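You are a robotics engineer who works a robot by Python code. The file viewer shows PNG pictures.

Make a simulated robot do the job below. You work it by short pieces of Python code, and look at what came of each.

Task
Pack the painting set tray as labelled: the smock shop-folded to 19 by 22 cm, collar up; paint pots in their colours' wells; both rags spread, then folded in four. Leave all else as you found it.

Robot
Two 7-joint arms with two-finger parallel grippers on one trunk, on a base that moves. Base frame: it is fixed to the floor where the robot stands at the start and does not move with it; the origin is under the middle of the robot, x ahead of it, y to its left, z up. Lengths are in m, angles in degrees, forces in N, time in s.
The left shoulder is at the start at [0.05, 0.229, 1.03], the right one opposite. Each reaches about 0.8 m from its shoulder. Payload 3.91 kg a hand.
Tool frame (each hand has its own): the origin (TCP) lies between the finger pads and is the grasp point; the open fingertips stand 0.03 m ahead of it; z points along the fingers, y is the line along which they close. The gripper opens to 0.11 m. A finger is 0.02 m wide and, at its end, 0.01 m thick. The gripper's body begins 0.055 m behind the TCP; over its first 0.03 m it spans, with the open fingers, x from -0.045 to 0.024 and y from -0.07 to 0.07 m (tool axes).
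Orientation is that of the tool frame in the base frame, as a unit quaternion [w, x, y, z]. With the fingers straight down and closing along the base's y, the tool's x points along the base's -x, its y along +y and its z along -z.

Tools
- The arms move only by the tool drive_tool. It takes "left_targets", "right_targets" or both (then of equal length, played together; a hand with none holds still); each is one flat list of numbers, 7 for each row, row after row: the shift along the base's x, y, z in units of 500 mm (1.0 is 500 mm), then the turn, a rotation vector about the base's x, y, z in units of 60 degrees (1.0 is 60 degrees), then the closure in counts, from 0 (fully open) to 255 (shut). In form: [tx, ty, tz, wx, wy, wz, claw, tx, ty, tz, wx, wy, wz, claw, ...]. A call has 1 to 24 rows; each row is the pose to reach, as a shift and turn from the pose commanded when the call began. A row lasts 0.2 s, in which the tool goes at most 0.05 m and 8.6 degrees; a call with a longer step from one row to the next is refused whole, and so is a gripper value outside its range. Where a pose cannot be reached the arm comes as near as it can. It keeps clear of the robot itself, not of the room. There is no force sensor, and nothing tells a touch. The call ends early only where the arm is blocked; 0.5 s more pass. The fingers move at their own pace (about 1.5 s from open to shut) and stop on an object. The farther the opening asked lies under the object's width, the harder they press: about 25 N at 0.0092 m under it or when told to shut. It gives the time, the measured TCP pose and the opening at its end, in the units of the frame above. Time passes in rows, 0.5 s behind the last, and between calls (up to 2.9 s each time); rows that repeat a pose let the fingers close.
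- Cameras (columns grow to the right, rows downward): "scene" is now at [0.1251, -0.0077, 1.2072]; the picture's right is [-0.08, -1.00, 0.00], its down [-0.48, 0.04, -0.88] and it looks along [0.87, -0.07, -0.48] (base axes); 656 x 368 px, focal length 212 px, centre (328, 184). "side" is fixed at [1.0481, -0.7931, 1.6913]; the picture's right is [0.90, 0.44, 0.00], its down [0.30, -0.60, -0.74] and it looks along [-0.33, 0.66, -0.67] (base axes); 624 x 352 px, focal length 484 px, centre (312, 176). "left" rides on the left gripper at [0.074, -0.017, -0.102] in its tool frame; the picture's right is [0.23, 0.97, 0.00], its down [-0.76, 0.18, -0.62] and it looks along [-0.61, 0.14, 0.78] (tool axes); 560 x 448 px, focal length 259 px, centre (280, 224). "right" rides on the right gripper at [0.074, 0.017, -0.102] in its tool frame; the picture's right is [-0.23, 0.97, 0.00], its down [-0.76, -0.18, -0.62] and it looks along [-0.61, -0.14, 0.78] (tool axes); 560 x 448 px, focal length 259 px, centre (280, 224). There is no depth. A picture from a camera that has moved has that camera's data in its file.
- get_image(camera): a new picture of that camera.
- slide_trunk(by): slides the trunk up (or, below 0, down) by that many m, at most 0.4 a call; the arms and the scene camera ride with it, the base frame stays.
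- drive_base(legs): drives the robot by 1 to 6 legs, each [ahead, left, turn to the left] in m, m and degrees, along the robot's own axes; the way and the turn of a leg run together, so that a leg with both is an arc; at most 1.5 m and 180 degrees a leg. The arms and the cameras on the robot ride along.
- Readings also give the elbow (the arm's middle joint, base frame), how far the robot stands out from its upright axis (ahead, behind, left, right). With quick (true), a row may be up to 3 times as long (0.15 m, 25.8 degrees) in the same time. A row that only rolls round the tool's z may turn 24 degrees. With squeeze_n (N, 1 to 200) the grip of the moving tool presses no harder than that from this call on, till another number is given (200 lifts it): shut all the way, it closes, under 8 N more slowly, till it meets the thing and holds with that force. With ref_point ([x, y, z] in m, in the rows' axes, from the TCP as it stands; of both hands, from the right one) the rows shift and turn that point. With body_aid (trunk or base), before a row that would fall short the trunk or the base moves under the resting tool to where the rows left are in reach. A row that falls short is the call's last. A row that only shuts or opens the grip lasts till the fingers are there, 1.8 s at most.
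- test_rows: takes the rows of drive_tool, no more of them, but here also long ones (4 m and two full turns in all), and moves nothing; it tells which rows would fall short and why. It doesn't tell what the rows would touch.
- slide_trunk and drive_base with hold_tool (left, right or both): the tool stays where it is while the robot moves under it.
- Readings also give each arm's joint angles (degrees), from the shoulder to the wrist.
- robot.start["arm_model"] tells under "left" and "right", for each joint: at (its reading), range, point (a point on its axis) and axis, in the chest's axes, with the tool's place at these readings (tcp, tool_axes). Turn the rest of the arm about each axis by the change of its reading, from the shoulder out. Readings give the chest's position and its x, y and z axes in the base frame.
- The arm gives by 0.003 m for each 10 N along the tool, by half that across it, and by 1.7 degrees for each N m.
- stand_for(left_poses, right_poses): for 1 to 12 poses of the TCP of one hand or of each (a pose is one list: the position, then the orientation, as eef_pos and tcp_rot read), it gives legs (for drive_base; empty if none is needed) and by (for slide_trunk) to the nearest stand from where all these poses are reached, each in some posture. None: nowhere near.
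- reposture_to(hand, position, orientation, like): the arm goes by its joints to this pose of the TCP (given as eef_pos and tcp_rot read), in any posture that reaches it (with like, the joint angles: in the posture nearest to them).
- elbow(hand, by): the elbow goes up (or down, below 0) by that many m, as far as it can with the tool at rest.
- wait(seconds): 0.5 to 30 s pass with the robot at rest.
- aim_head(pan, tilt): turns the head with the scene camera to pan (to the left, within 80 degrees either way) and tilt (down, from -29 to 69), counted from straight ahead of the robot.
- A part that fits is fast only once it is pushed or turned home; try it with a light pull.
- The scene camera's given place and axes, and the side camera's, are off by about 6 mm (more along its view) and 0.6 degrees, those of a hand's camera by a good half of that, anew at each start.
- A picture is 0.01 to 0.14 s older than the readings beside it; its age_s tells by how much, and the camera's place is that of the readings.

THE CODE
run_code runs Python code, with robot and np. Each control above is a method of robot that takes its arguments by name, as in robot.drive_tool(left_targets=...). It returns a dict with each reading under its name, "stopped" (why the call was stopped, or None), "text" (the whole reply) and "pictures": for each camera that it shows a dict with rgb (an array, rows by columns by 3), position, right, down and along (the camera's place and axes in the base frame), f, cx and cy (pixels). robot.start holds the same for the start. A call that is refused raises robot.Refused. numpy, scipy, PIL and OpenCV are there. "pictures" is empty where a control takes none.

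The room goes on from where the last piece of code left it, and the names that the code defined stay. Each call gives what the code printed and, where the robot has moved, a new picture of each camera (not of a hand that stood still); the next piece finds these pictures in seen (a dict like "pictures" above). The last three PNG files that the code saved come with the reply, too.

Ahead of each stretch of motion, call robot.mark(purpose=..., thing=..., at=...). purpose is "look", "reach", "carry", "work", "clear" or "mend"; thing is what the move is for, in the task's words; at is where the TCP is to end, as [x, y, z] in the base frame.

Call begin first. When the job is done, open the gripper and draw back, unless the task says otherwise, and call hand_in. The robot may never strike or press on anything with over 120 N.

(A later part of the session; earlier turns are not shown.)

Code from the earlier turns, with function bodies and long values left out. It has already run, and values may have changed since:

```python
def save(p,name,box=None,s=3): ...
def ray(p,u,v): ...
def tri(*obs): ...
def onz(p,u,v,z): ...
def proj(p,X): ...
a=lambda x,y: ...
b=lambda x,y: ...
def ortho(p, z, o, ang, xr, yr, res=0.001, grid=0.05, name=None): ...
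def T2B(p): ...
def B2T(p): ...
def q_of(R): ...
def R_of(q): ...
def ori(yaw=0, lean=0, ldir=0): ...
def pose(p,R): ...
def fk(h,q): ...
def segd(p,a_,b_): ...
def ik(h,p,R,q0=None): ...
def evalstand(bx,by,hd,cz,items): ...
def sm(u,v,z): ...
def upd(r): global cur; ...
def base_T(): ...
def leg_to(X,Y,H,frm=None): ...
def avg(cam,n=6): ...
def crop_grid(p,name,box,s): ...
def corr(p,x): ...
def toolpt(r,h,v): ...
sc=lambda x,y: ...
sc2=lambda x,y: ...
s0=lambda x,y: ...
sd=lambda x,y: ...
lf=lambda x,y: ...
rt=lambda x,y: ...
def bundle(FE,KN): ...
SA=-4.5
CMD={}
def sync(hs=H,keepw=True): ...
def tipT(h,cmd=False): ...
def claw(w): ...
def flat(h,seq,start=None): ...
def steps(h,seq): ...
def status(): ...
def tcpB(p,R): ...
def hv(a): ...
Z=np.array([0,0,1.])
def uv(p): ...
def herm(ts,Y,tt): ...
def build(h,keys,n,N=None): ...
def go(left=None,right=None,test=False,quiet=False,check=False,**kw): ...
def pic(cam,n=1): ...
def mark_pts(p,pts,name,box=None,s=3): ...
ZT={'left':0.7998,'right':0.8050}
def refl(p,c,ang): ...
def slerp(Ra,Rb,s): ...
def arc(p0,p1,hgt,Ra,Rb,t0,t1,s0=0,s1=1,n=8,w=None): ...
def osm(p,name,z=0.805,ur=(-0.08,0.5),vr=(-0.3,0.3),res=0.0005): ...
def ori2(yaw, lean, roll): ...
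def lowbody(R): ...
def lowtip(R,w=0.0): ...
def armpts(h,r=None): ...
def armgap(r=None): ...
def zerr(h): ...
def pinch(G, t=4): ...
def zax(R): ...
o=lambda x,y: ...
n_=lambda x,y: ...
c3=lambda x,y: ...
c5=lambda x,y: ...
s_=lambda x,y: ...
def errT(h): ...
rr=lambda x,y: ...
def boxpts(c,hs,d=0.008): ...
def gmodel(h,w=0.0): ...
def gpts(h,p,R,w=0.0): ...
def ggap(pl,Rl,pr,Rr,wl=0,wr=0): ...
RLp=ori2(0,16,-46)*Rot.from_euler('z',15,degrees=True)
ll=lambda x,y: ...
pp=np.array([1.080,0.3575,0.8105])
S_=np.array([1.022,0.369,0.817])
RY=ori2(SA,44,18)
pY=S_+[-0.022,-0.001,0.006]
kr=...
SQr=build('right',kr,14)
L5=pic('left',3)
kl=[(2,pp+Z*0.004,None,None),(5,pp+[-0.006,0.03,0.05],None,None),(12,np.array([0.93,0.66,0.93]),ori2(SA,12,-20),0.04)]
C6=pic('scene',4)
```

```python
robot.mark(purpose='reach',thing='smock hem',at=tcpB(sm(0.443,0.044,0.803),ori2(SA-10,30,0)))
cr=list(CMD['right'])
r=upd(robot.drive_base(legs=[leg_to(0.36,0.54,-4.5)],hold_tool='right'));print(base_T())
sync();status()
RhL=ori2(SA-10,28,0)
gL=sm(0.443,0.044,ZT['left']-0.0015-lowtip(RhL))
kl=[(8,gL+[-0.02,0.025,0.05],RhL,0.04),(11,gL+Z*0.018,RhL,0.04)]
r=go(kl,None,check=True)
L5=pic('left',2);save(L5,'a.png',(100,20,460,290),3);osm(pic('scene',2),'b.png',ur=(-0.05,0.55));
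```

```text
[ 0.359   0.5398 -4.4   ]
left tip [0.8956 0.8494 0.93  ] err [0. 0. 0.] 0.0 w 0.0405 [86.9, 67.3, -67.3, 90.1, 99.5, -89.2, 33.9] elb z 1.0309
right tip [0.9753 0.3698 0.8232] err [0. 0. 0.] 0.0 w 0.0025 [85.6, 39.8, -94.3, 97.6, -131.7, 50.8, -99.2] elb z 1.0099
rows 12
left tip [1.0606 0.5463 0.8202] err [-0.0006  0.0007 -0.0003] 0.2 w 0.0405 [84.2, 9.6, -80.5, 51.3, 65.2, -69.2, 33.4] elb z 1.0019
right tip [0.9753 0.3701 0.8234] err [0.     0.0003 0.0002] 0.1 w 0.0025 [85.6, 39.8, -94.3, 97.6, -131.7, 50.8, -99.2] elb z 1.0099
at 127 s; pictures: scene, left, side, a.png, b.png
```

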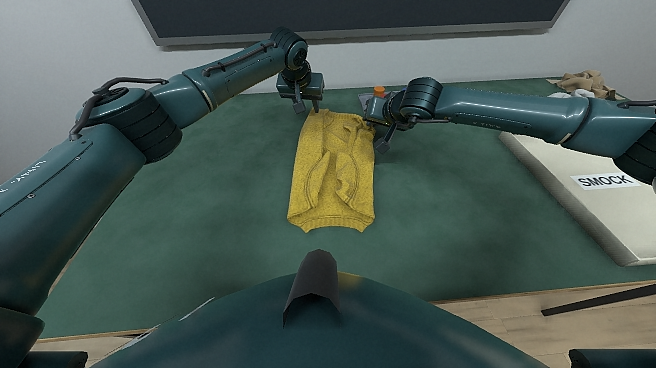

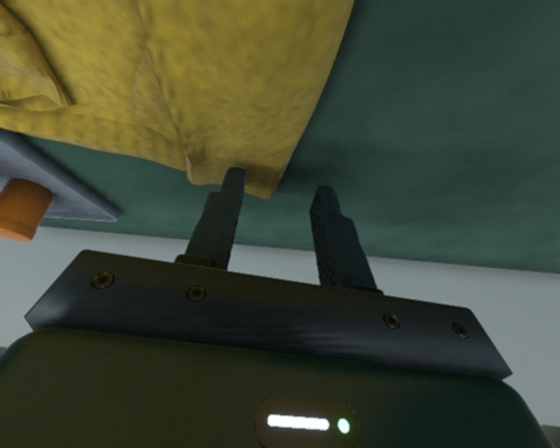

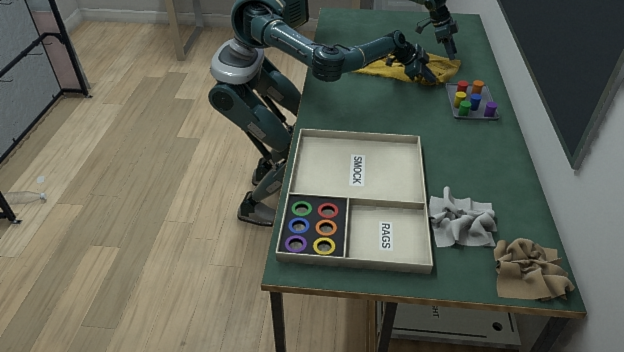

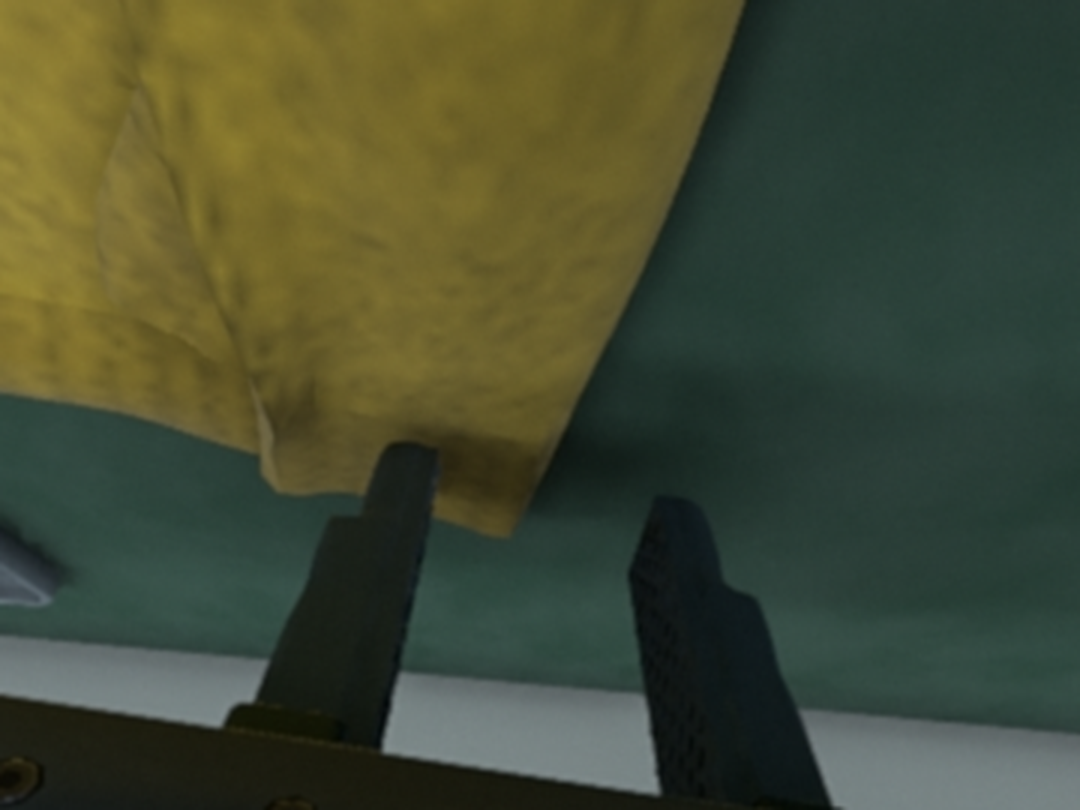

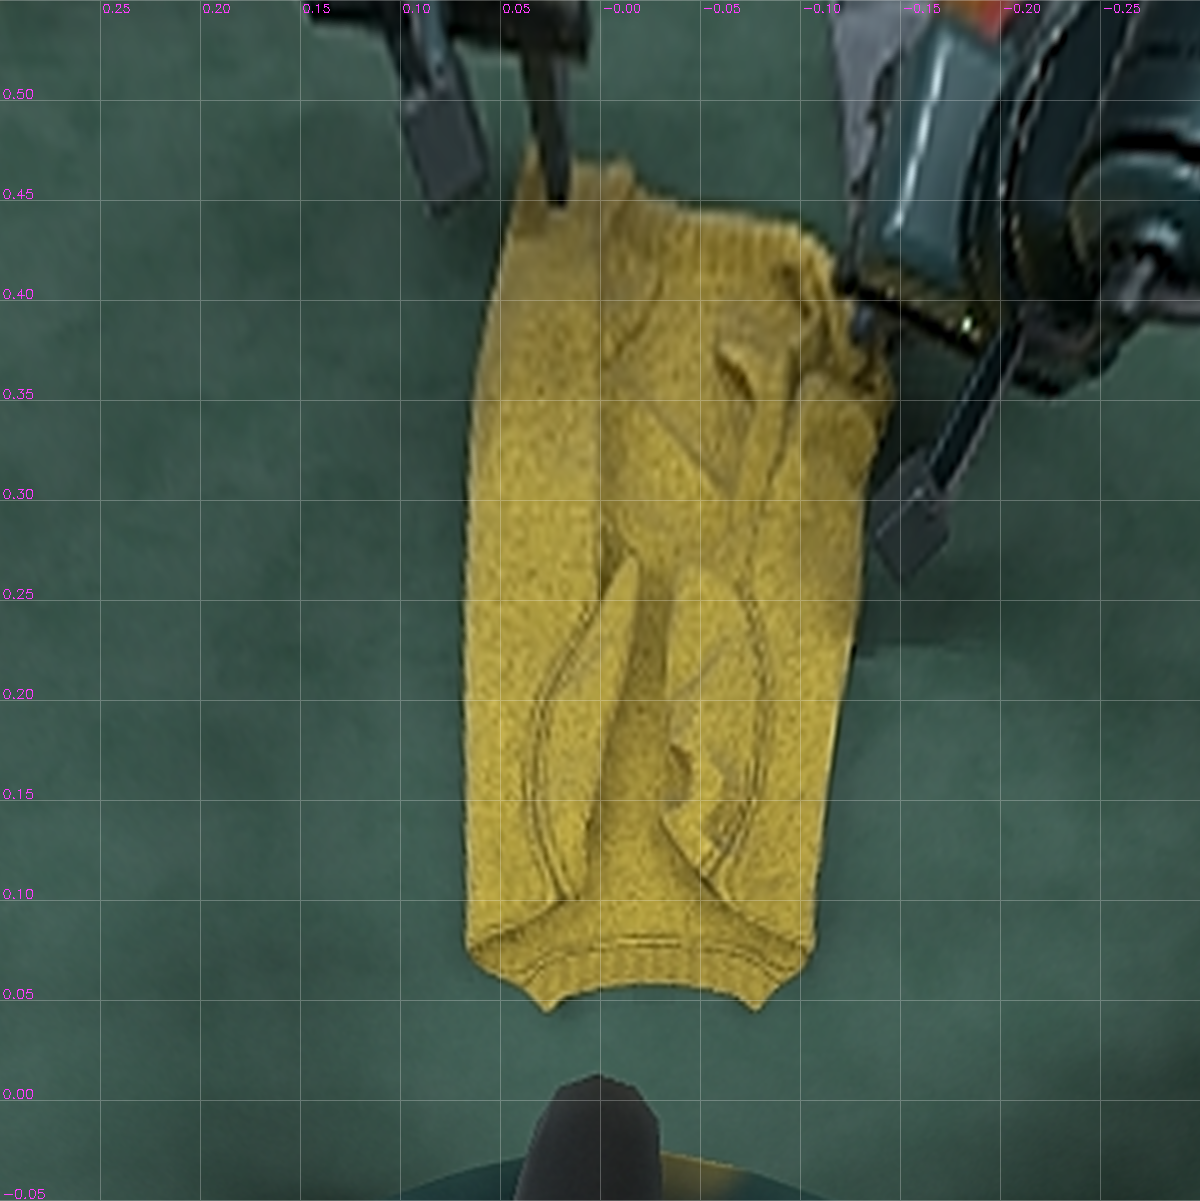

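```python
ll=lambda x,y:(L5,100+x/3,20+y/3)
for p in [(510,535),(560,440),(640,275),(275,490)]: print(uv(B2T(onz(*ll(*p),0.808))))
e0=B2T(onz(*ll(510,535),0.808));e1=B2T(onz(*ll(640,275),0.806));d_=(e0-e1)*[1,1,0];d_/=np.linalg.norm(d_);nL=np.array([-d_[1],d_[0],0])
gL=e0-d_*0.018+nL*(0.02-0.022);gL[2]=ZT['left']-0.001-lowtip(RhL);print(uv(gL))
r=go([(3,gL,RhL,None)],None)
r=pinch({'left':-hv(90+SA-10)*0.02})
pL=tipT('left',1);print(uv(pL))
robot.mark(purpose='mend',thing='smock hem',at=tcpB(sm(0.447,0.07,0.815),ori2(SA+2,28,0)))
kl=[(2,pL+Z*0.01,None,None),(5,pL+Z*0.012+hv(90+SA)*0.01,None,None),(11,sm(0.449,0.07,0.814),ori2(SA+2,28,0),None)]
kr=[(4,sm(0.39,-0.128,0.848),ori2(SA,36,10),None),(11,sm(0.452,-0.118,0.845),ori2(SA+2,30,-2),None)]
r=go(kl,kr,check=True)
osm(pic('scene',2),'b.png',ur=(-0.05,0.55));save(pic('side',2),'a.png',(330,25,510,130),8)
```

```text
[0.4748 0.0371]
[0.4361 0.047 ]
[0.3955 0.0563]
[ 0.466  -0.0167]
[0.4568 0.0396]
rows 3
left tip [1.0736 0.5404 0.8064] err [-0.0009  0.0004  0.0034] 0.1 w 0.0403 [83.2, 5.5, -80.1, 43.0, 65.4, -66.5, 29.4] elb z 0.997
right tip [0.9749 0.3701 0.8242] err [-0.0004  0.0004  0.001 ] 0.0 w 0.0025 [85.6, 39.8, -94.3, 97.5, -131.7, 50.8, -99.2] elb z 1.0099
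left press 0.0034 contact z 0.8022
rows 5
left tip [1.0698 0.5224 0.807 ] err [0.0003 0.0017 0.0024] 0.2 w 0.0035 [84.0, 3.0, -82.1, 41.4, 66.2, -66.0, 30.7] elb z 1.001
right tip [0.9751 0.3701 0.8241] err [-0.0002  0.0004  0.0009] 0.0 w 0.0025 [85.6, 39.8, -94.3, 97.5, -131.7, 50.7, -99.1] elb z 1.0099
[0.4533 0.0199]
rows 11
left tip [1.0692 0.5716 0.8139] err [ 0.      0.0008 -0.0002] 0.3 w 0.0027 [84.2, 9.7, -82.2, 49.9, 62.0, -70.7, 44.7] elb z 1.0029
right tip [1.0576 0.3835 0.8453] err [0.0003 0.0001 0.0003] 0.2 w 0.0025 [93.0, 12.6, -95.5, 53.1, -106.0, 66.1, -137.1] elb z 1.0453
at 132 s; pictures: scene, right, left, side, b.png, a.png
```

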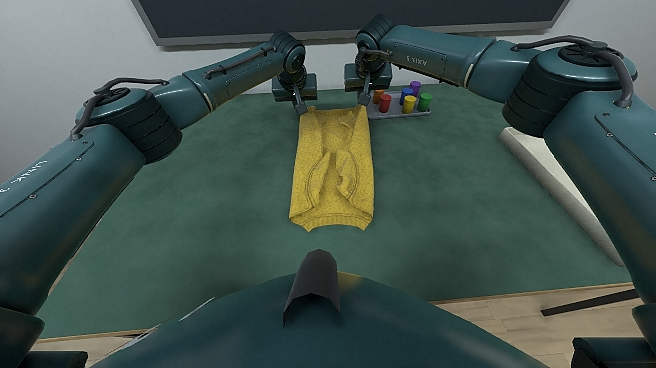

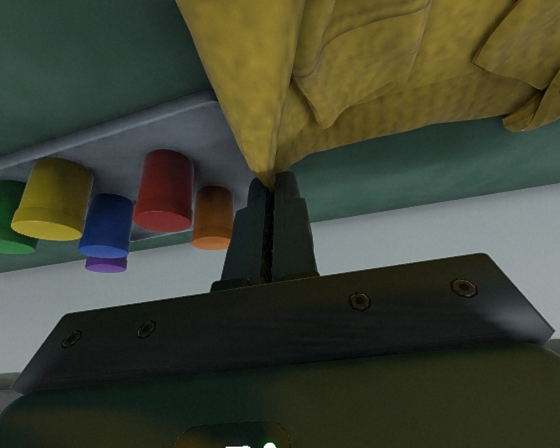

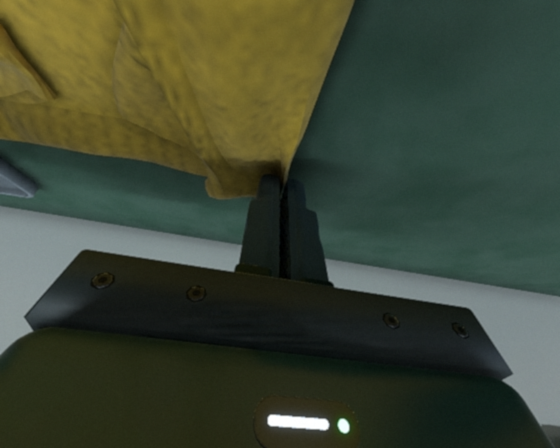

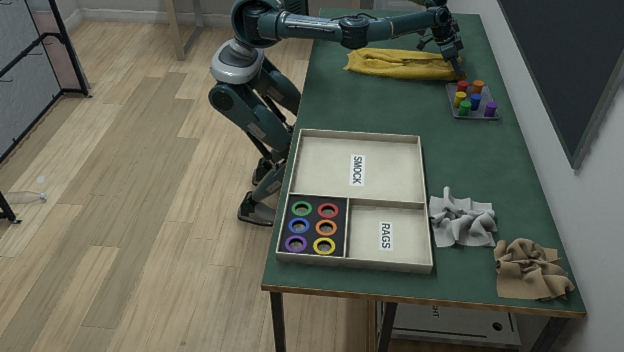

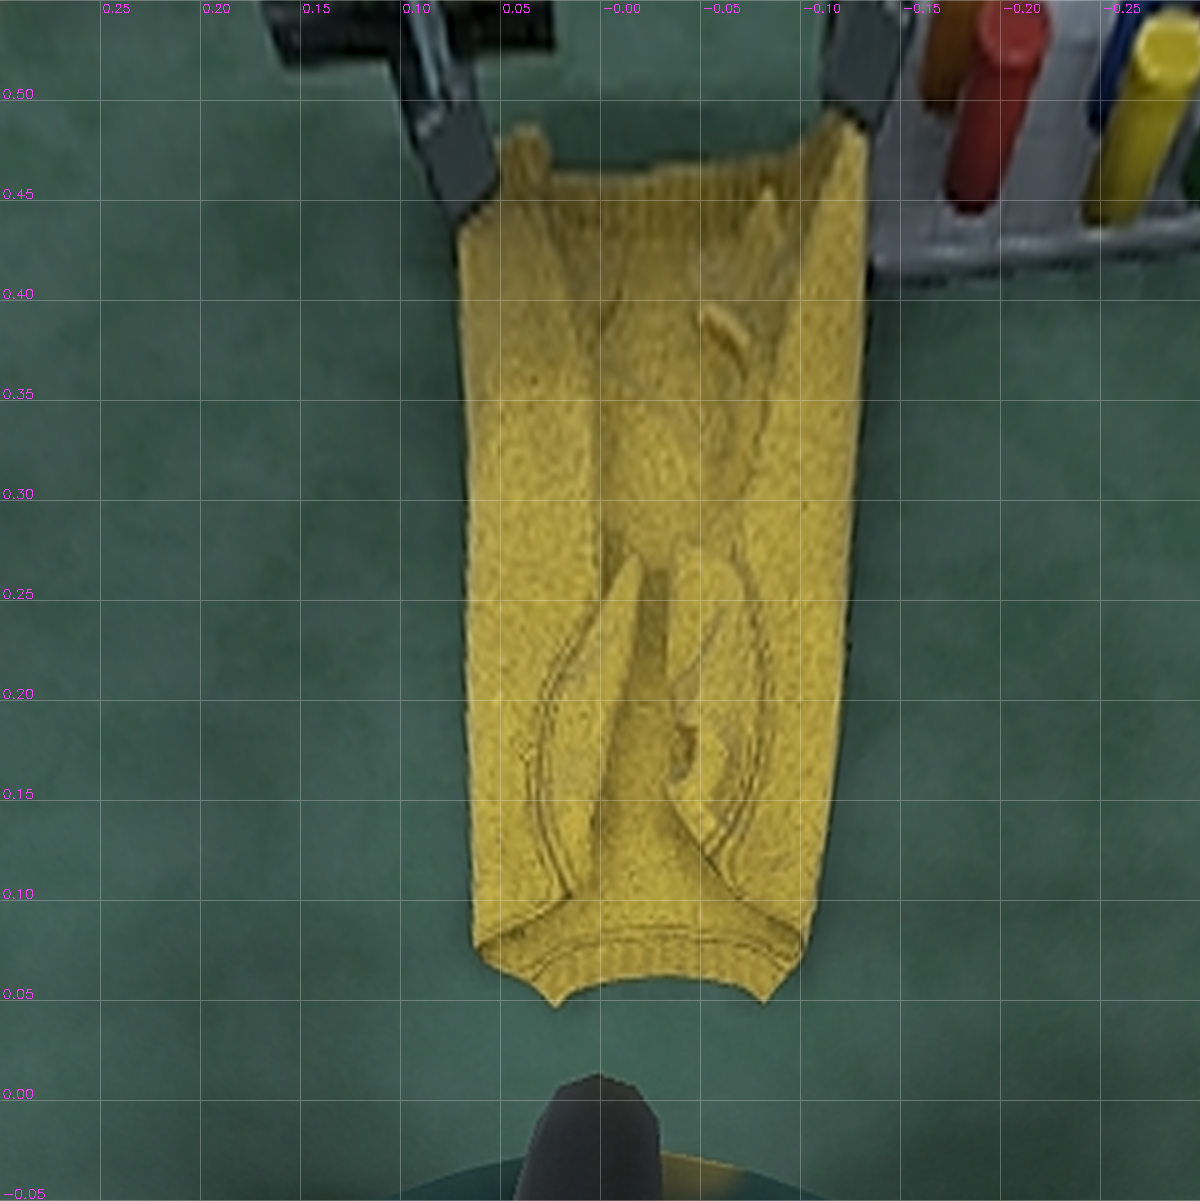

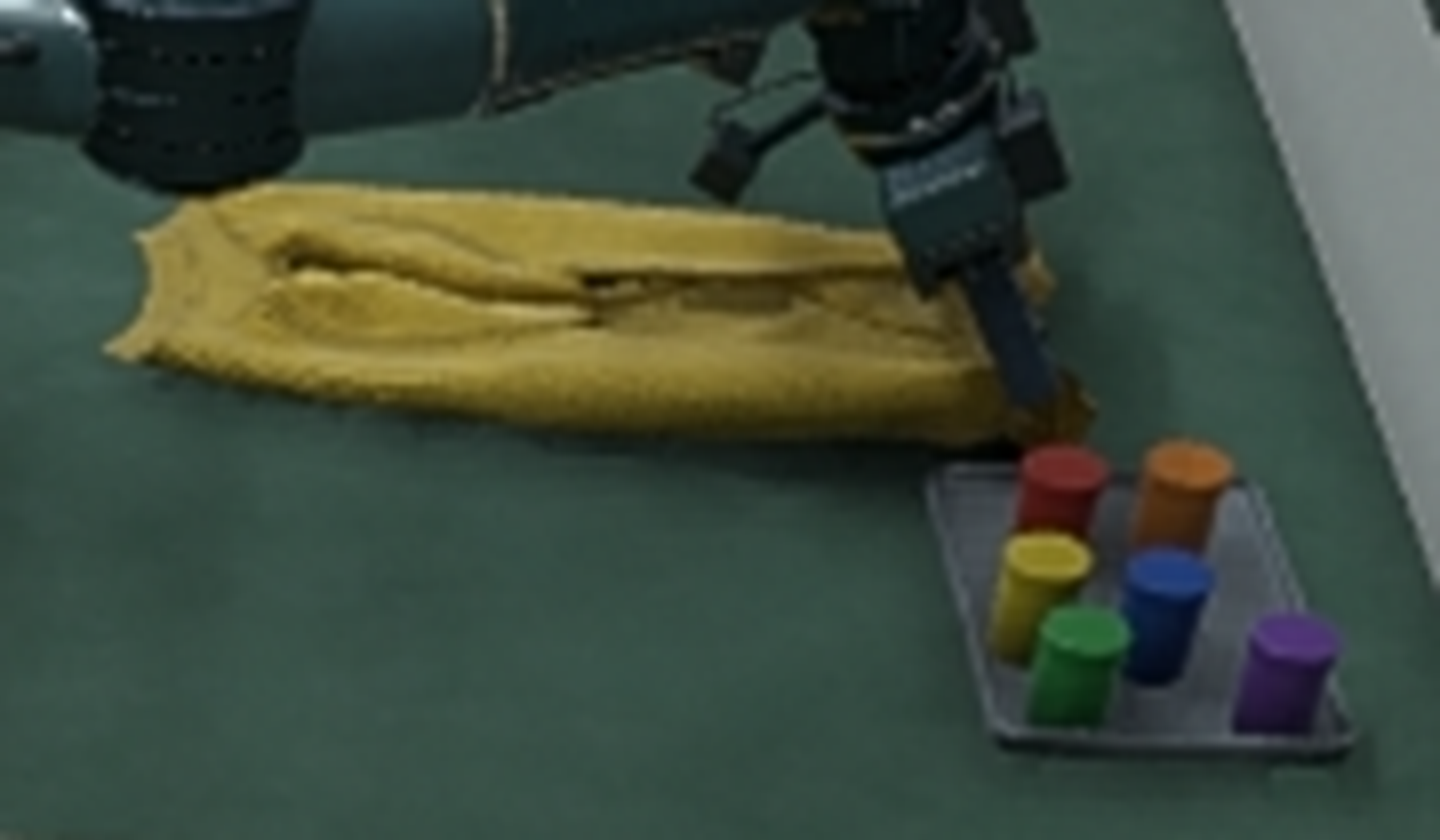

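```python
RhL2=ori2(SA+2,28,-28);pL2=sm(0.449,0.078,0.816)
RhR=ori2(SA+2,32,-14);pR2=sm(0.452,-0.052,0.8055+0.021)
print(ggap(pL2,RhL2,pR2,RhR,0,0.02),lowbody(RhL2))
robot.mark(purpose='work',thing='smock right side',at=tcpB(pR2,RhR))
kl=[(5,pL2,RhL2,None)]
kr=[(3,sm(0.452,-0.098,0.849),ori2(SA+2,30,-5),None),(6,sm(0.452,-0.064,0.842),ori2(SA+2,31,-11),None),(9,pR2,RhR,None)]
r=go(kl,kr,check=True)
osm(pic('scene',2),'b.png',ur=(-0.05,0.55));save(pic('side',2),'a.png',(330,25,510,130),8)
```

```text
0.014415438463039276 0.023454238131833886
rows 9
left tip [1.0693 0.579  0.8162] err [-0.0004  0.      0.0002] 0.1 w 0.0027 [76.3, 22.4, -70.4, 58.4, 76.5, -56.7, 40.8] elb z 0.9669
right tip [1.063  0.4495 0.8264] err [ 0.0004  0.0003 -0.0001] 0.2 w 0.0025 [91.7, -5.1, -101.7, 38.4, -111.9, 69.3, -135.4] elb z 1.035
at 135 s; pictures: scene, right, left, side, b.png, a.png
```

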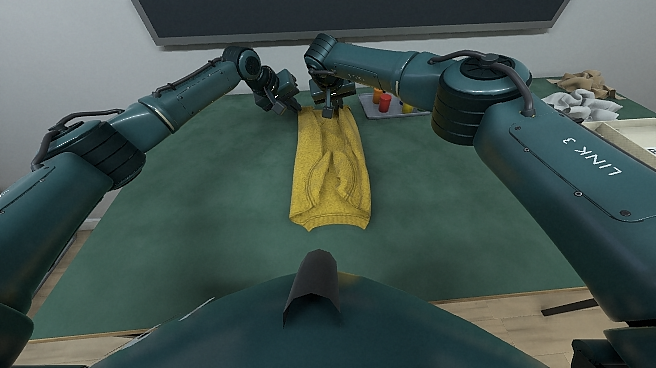

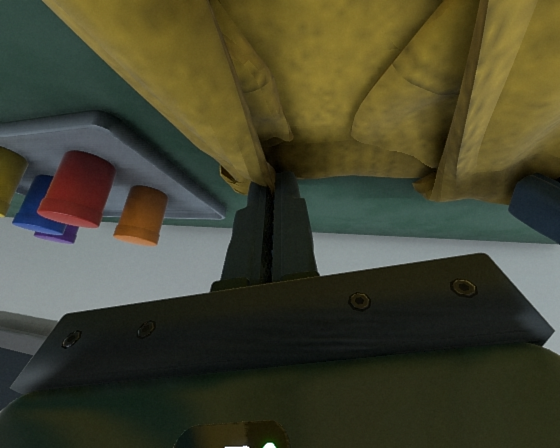

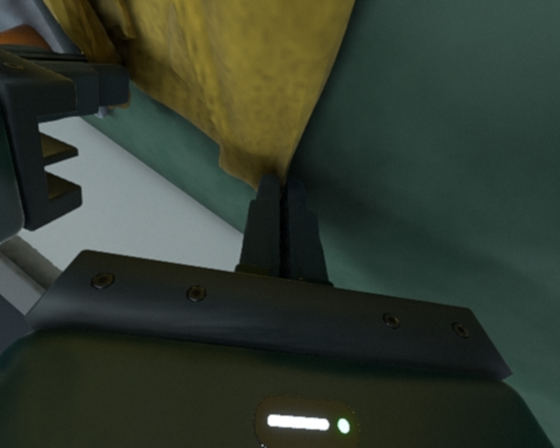

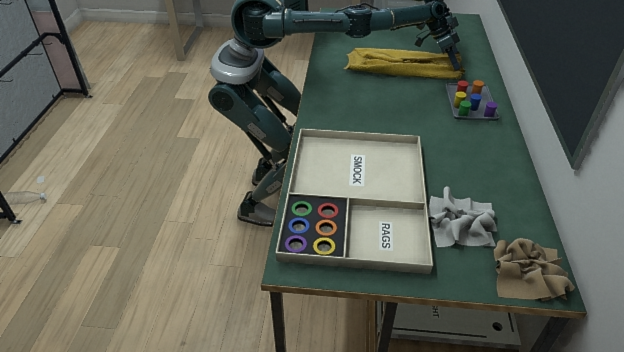

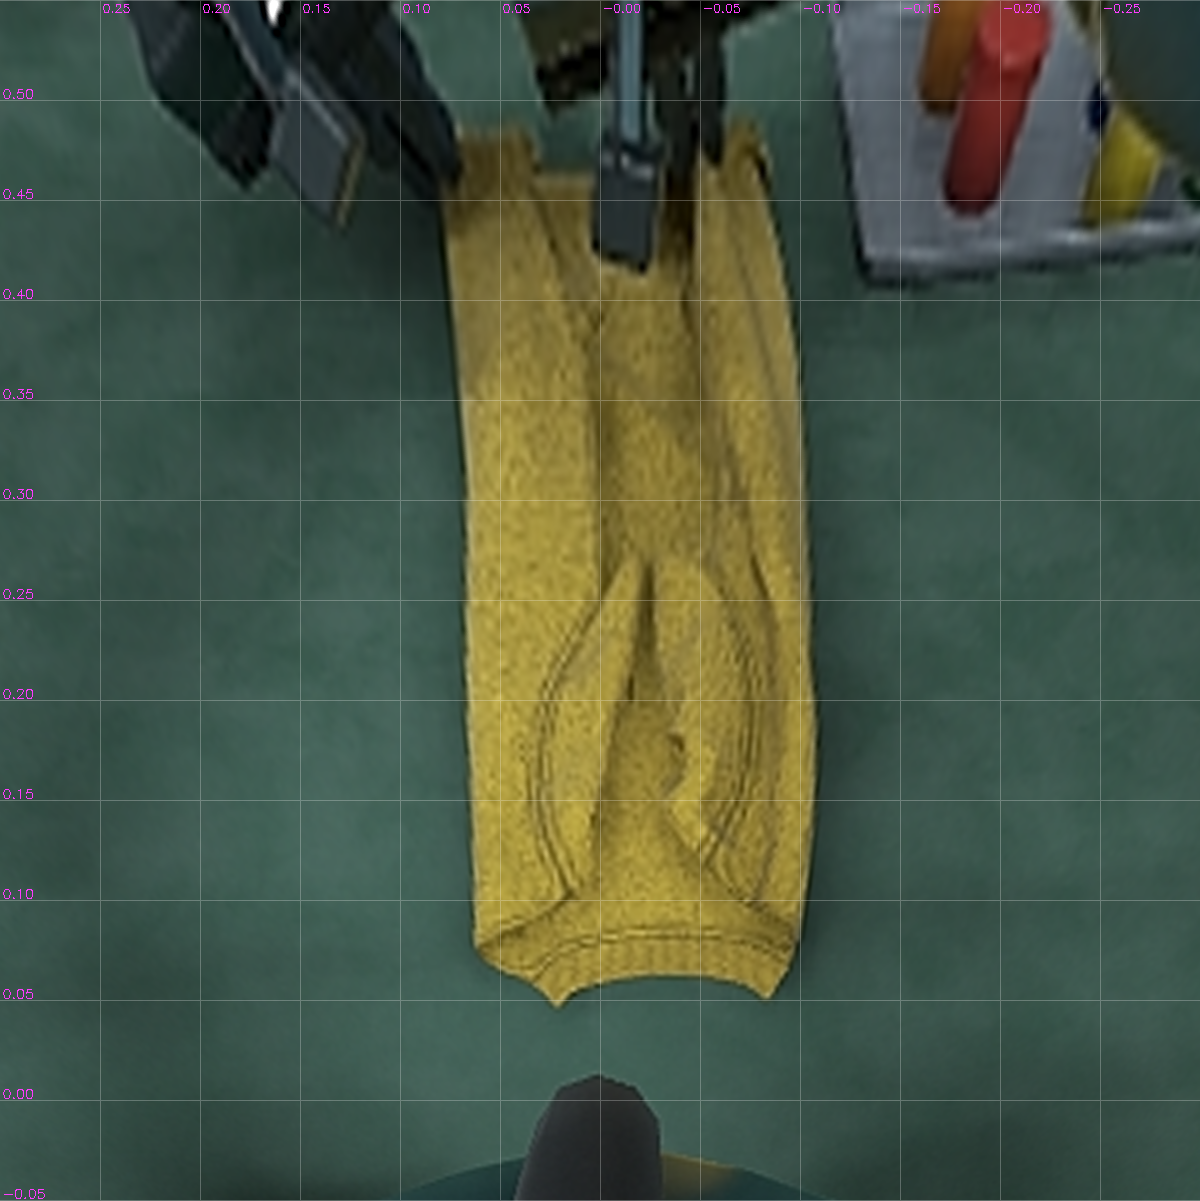

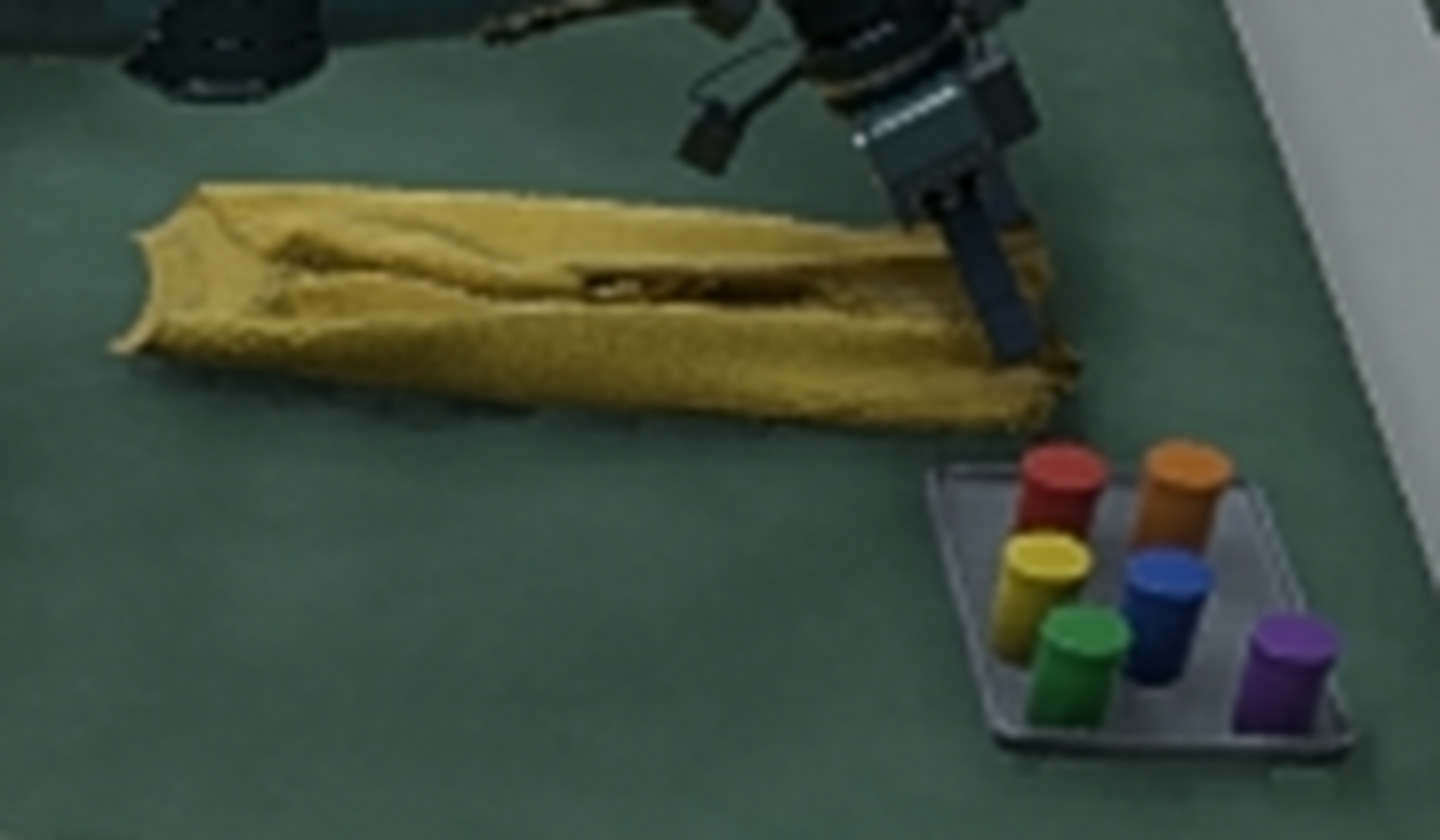

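```python
pR3=sm(0.446,-0.054,0.8055+0.016)
kr=[(2,pR3,None,None),(4,pR3,None,0.018),(7,pR3-zax(RhR)*0.035+Z*0.008,None,0.022),(14,sm(0.24,-0.17,0.90),ori2(SA,10,0),0.04)]
robot.mark(purpose='mend',thing='smock right side',at=tcpB(kr[-1][1],kr[-1][2]))
r=go(None,kr,check=True)
C6=pic('scene',3);osm(C6,'b.png',ur=(-0.05,0.55));save(pic('side',2),'a.png',(330,25,510,130),8);R6=pic('right',2)
```

```text
rows 14
left tip [1.0694 0.5793 0.8159] err [-0.0003  0.0003 -0.0001] 0.1 w 0.0027 [76.3, 22.4, -70.4, 58.4, 76.5, -56.7, 40.8] elb z 0.9669
right tip [0.8418 0.3487 0.9006] err [-0.      0.0007  0.0006] 0.2 w 0.04 [102.3, 38.3, -90.3, 99.8, -88.0, 90.9, -118.3] elb z 1.0841
at 143 s; pictures: scene, right, side, b.png, a.png
```

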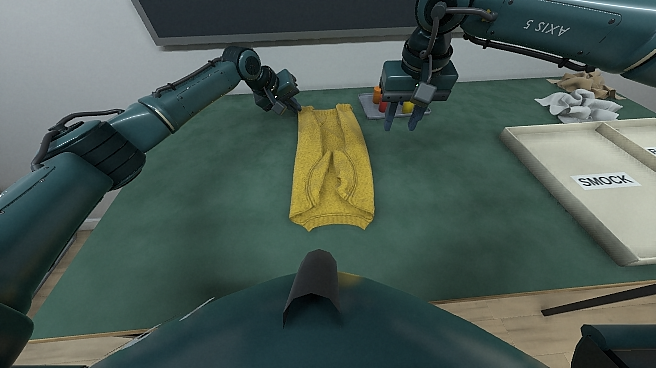

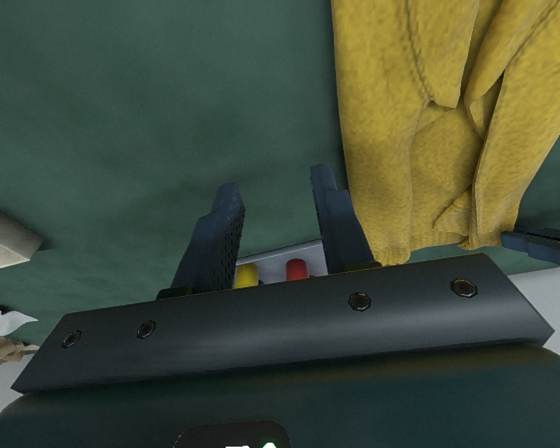

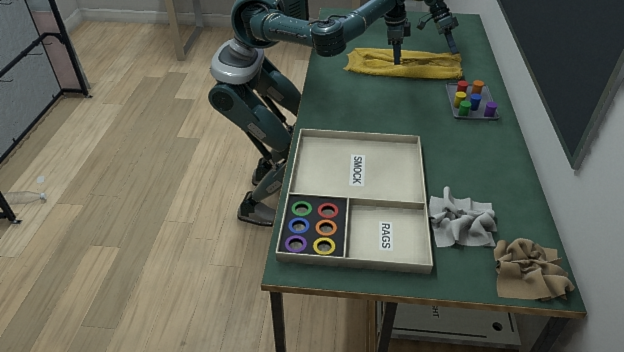

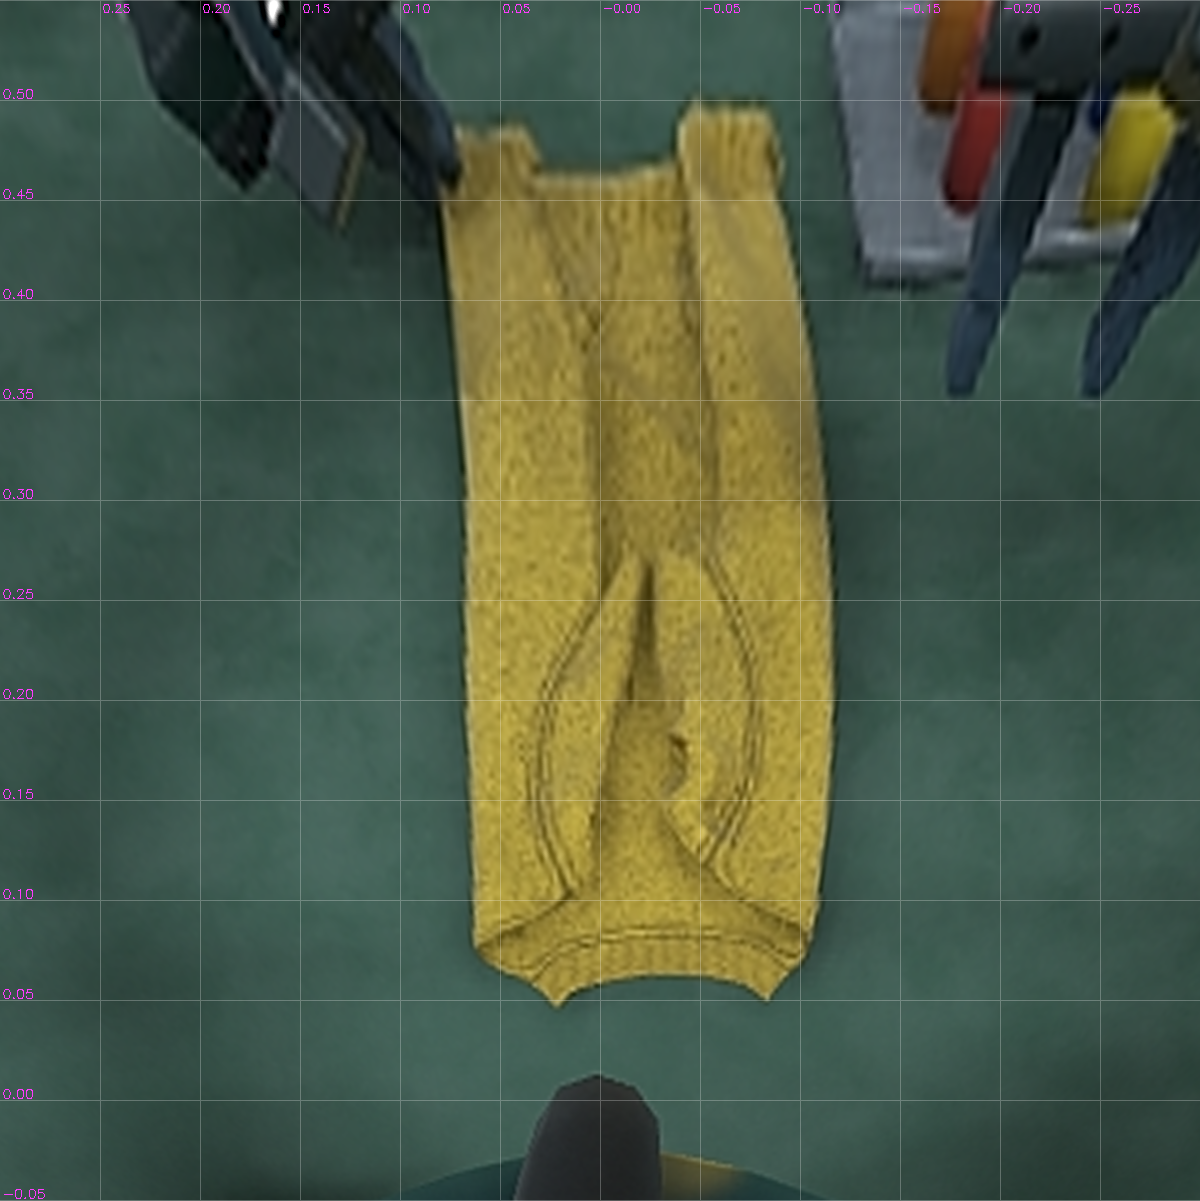

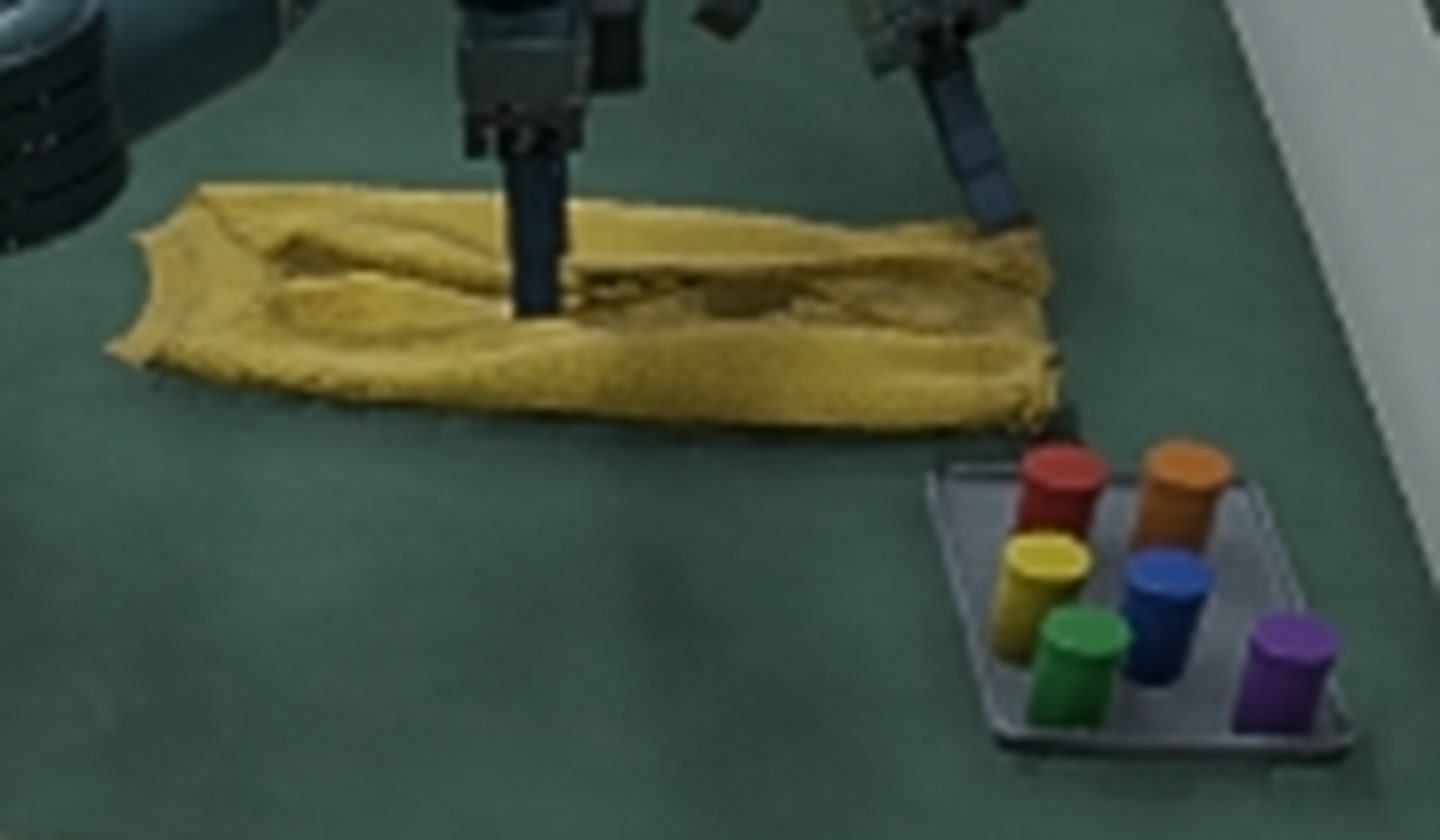

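```python
RB=ori2(SA-3,0,0)
gB=sm(0.148,-0.036,0.8058+0.0075)
r=go(None,[(6,gB+[0.004,-0.01,0.045],RB,0.032),(8,gB+Z*0.024,RB,0.032)],check=True)
R6=pic('right',2);save(R6,'a.png',(100,20,460,290),3)
```

```text
rows 8
left tip [1.0694 0.579  0.8161] err [-0.0003  0.      0.0001] 0.2 w 0.0027 [76.3, 22.4, -70.4, 58.4, 76.5, -56.7, 40.8] elb z 0.9669
right tip [0.7607 0.4882 0.8381] err [-0.0001 -0.0006  0.0008] 0.2 w 0.032 [96.9, 19.5, -92.6, 102.7, -83.9, 88.4, -94.0] elb z 1.0649
at 146 s; pictures: scene, right, side, a.png
```

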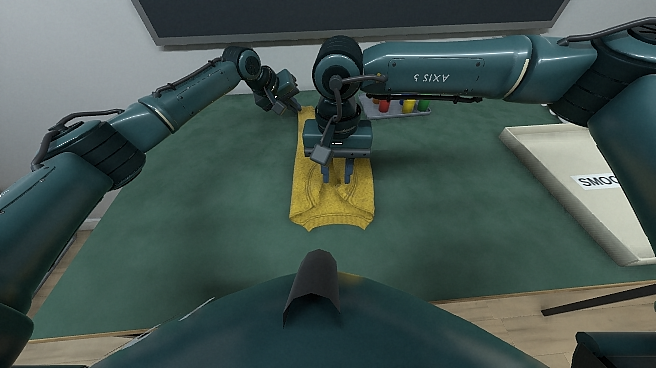

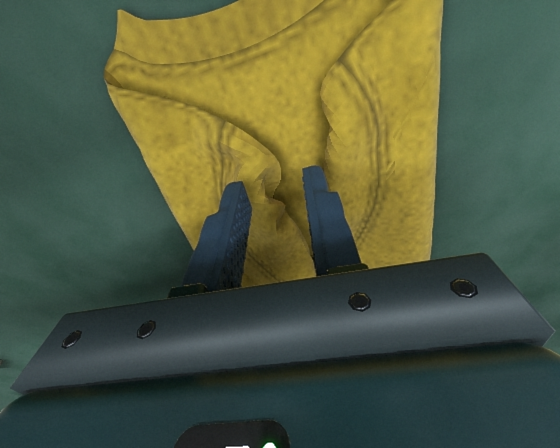

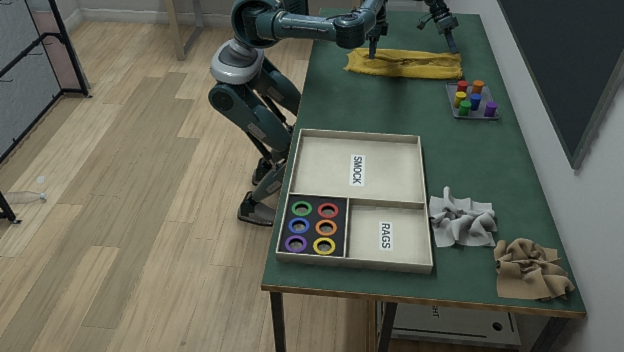

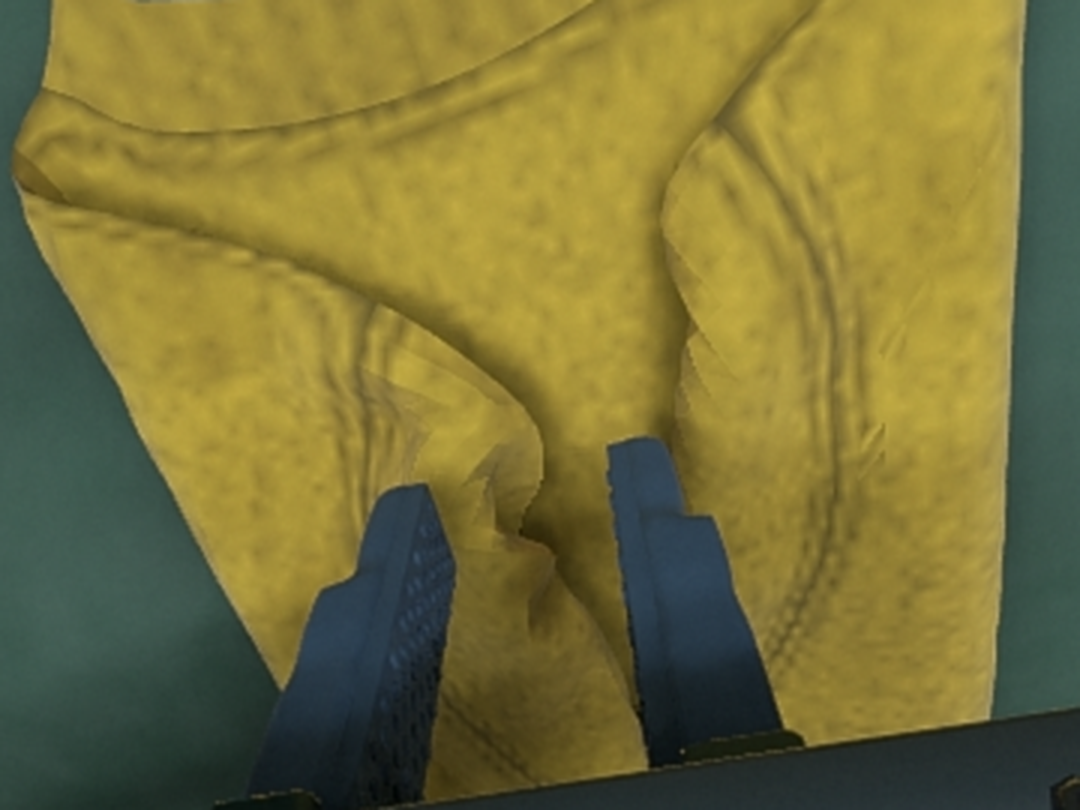

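```python
r=go(None,[(3,gB,RB,None)])
p_=gB-hv(90+SA-3)*0.016
r=go(None,[(1,gB-hv(90+SA-3)*0.005,None,0.026),(3,p_,None,0.0),(4,None,None,0.0)])
RB2=ori2(SA,0,-15)
r=go(None,[(3,sm(0.146,-0.064,0.834),ori2(SA-2,0,-6),None),(6,sm(0.142,-0.083,0.833),RB2,None),(8,sm(0.141,-0.087,0.825),RB2,None)],check=True)
R6=pic('right',2);save(R6,'a.png',(40,0,460,290),3);C6=pic('scene',3);osm(C6,'b.png',ur=(-0.05,0.55));
```

```text
rows 3
left tip [1.0694 0.579  0.8161] err [-0.0003  0.      0.0001] 0.2 w 0.0027 [76.3, 22.4, -70.4, 58.4, 76.5, -56.7, 40.8] elb z 0.9669
right tip [0.7613 0.4881 0.8143] err [ 0.0005 -0.0006  0.001 ] 0.3 w 0.032 [94.6, 19.4, -94.4, 102.8, -86.5, 86.4, -93.8] elb z 1.053
rows 4
left tip [1.0693 0.579  0.8161] err [-0.0004  0.      0.0001] 0.1 w 0.0027 [76.3, 22.4, -70.4, 58.4, 76.5, -56.7, 40.8] elb z 0.9669
right tip [0.759  0.4721 0.8151] err [ 0.0003 -0.0008  0.0018] 0.3 w 0.0 [94.7, 22.4, -94.4, 105.1, -86.7, 86.5, -94.5] elb z 1.0531
rows 8
left tip [1.0694 0.5791 0.8165] err [-0.0004  0.0001  0.0005] 0.1 w 0.0027 [76.2, 22.4, -70.5, 58.4, 76.5, -56.6, 40.7] elb z 0.9681
right tip [0.7501 0.4383 0.8259] err [ 0.0003 -0.0004  0.0009] 0.3 w 0.0 [99.5, 18.2, -99.1, 103.8, -84.3, 96.7, -95.5] elb z 1.078
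at 150 s; pictures: scene, right, side, a.png, b.png
```

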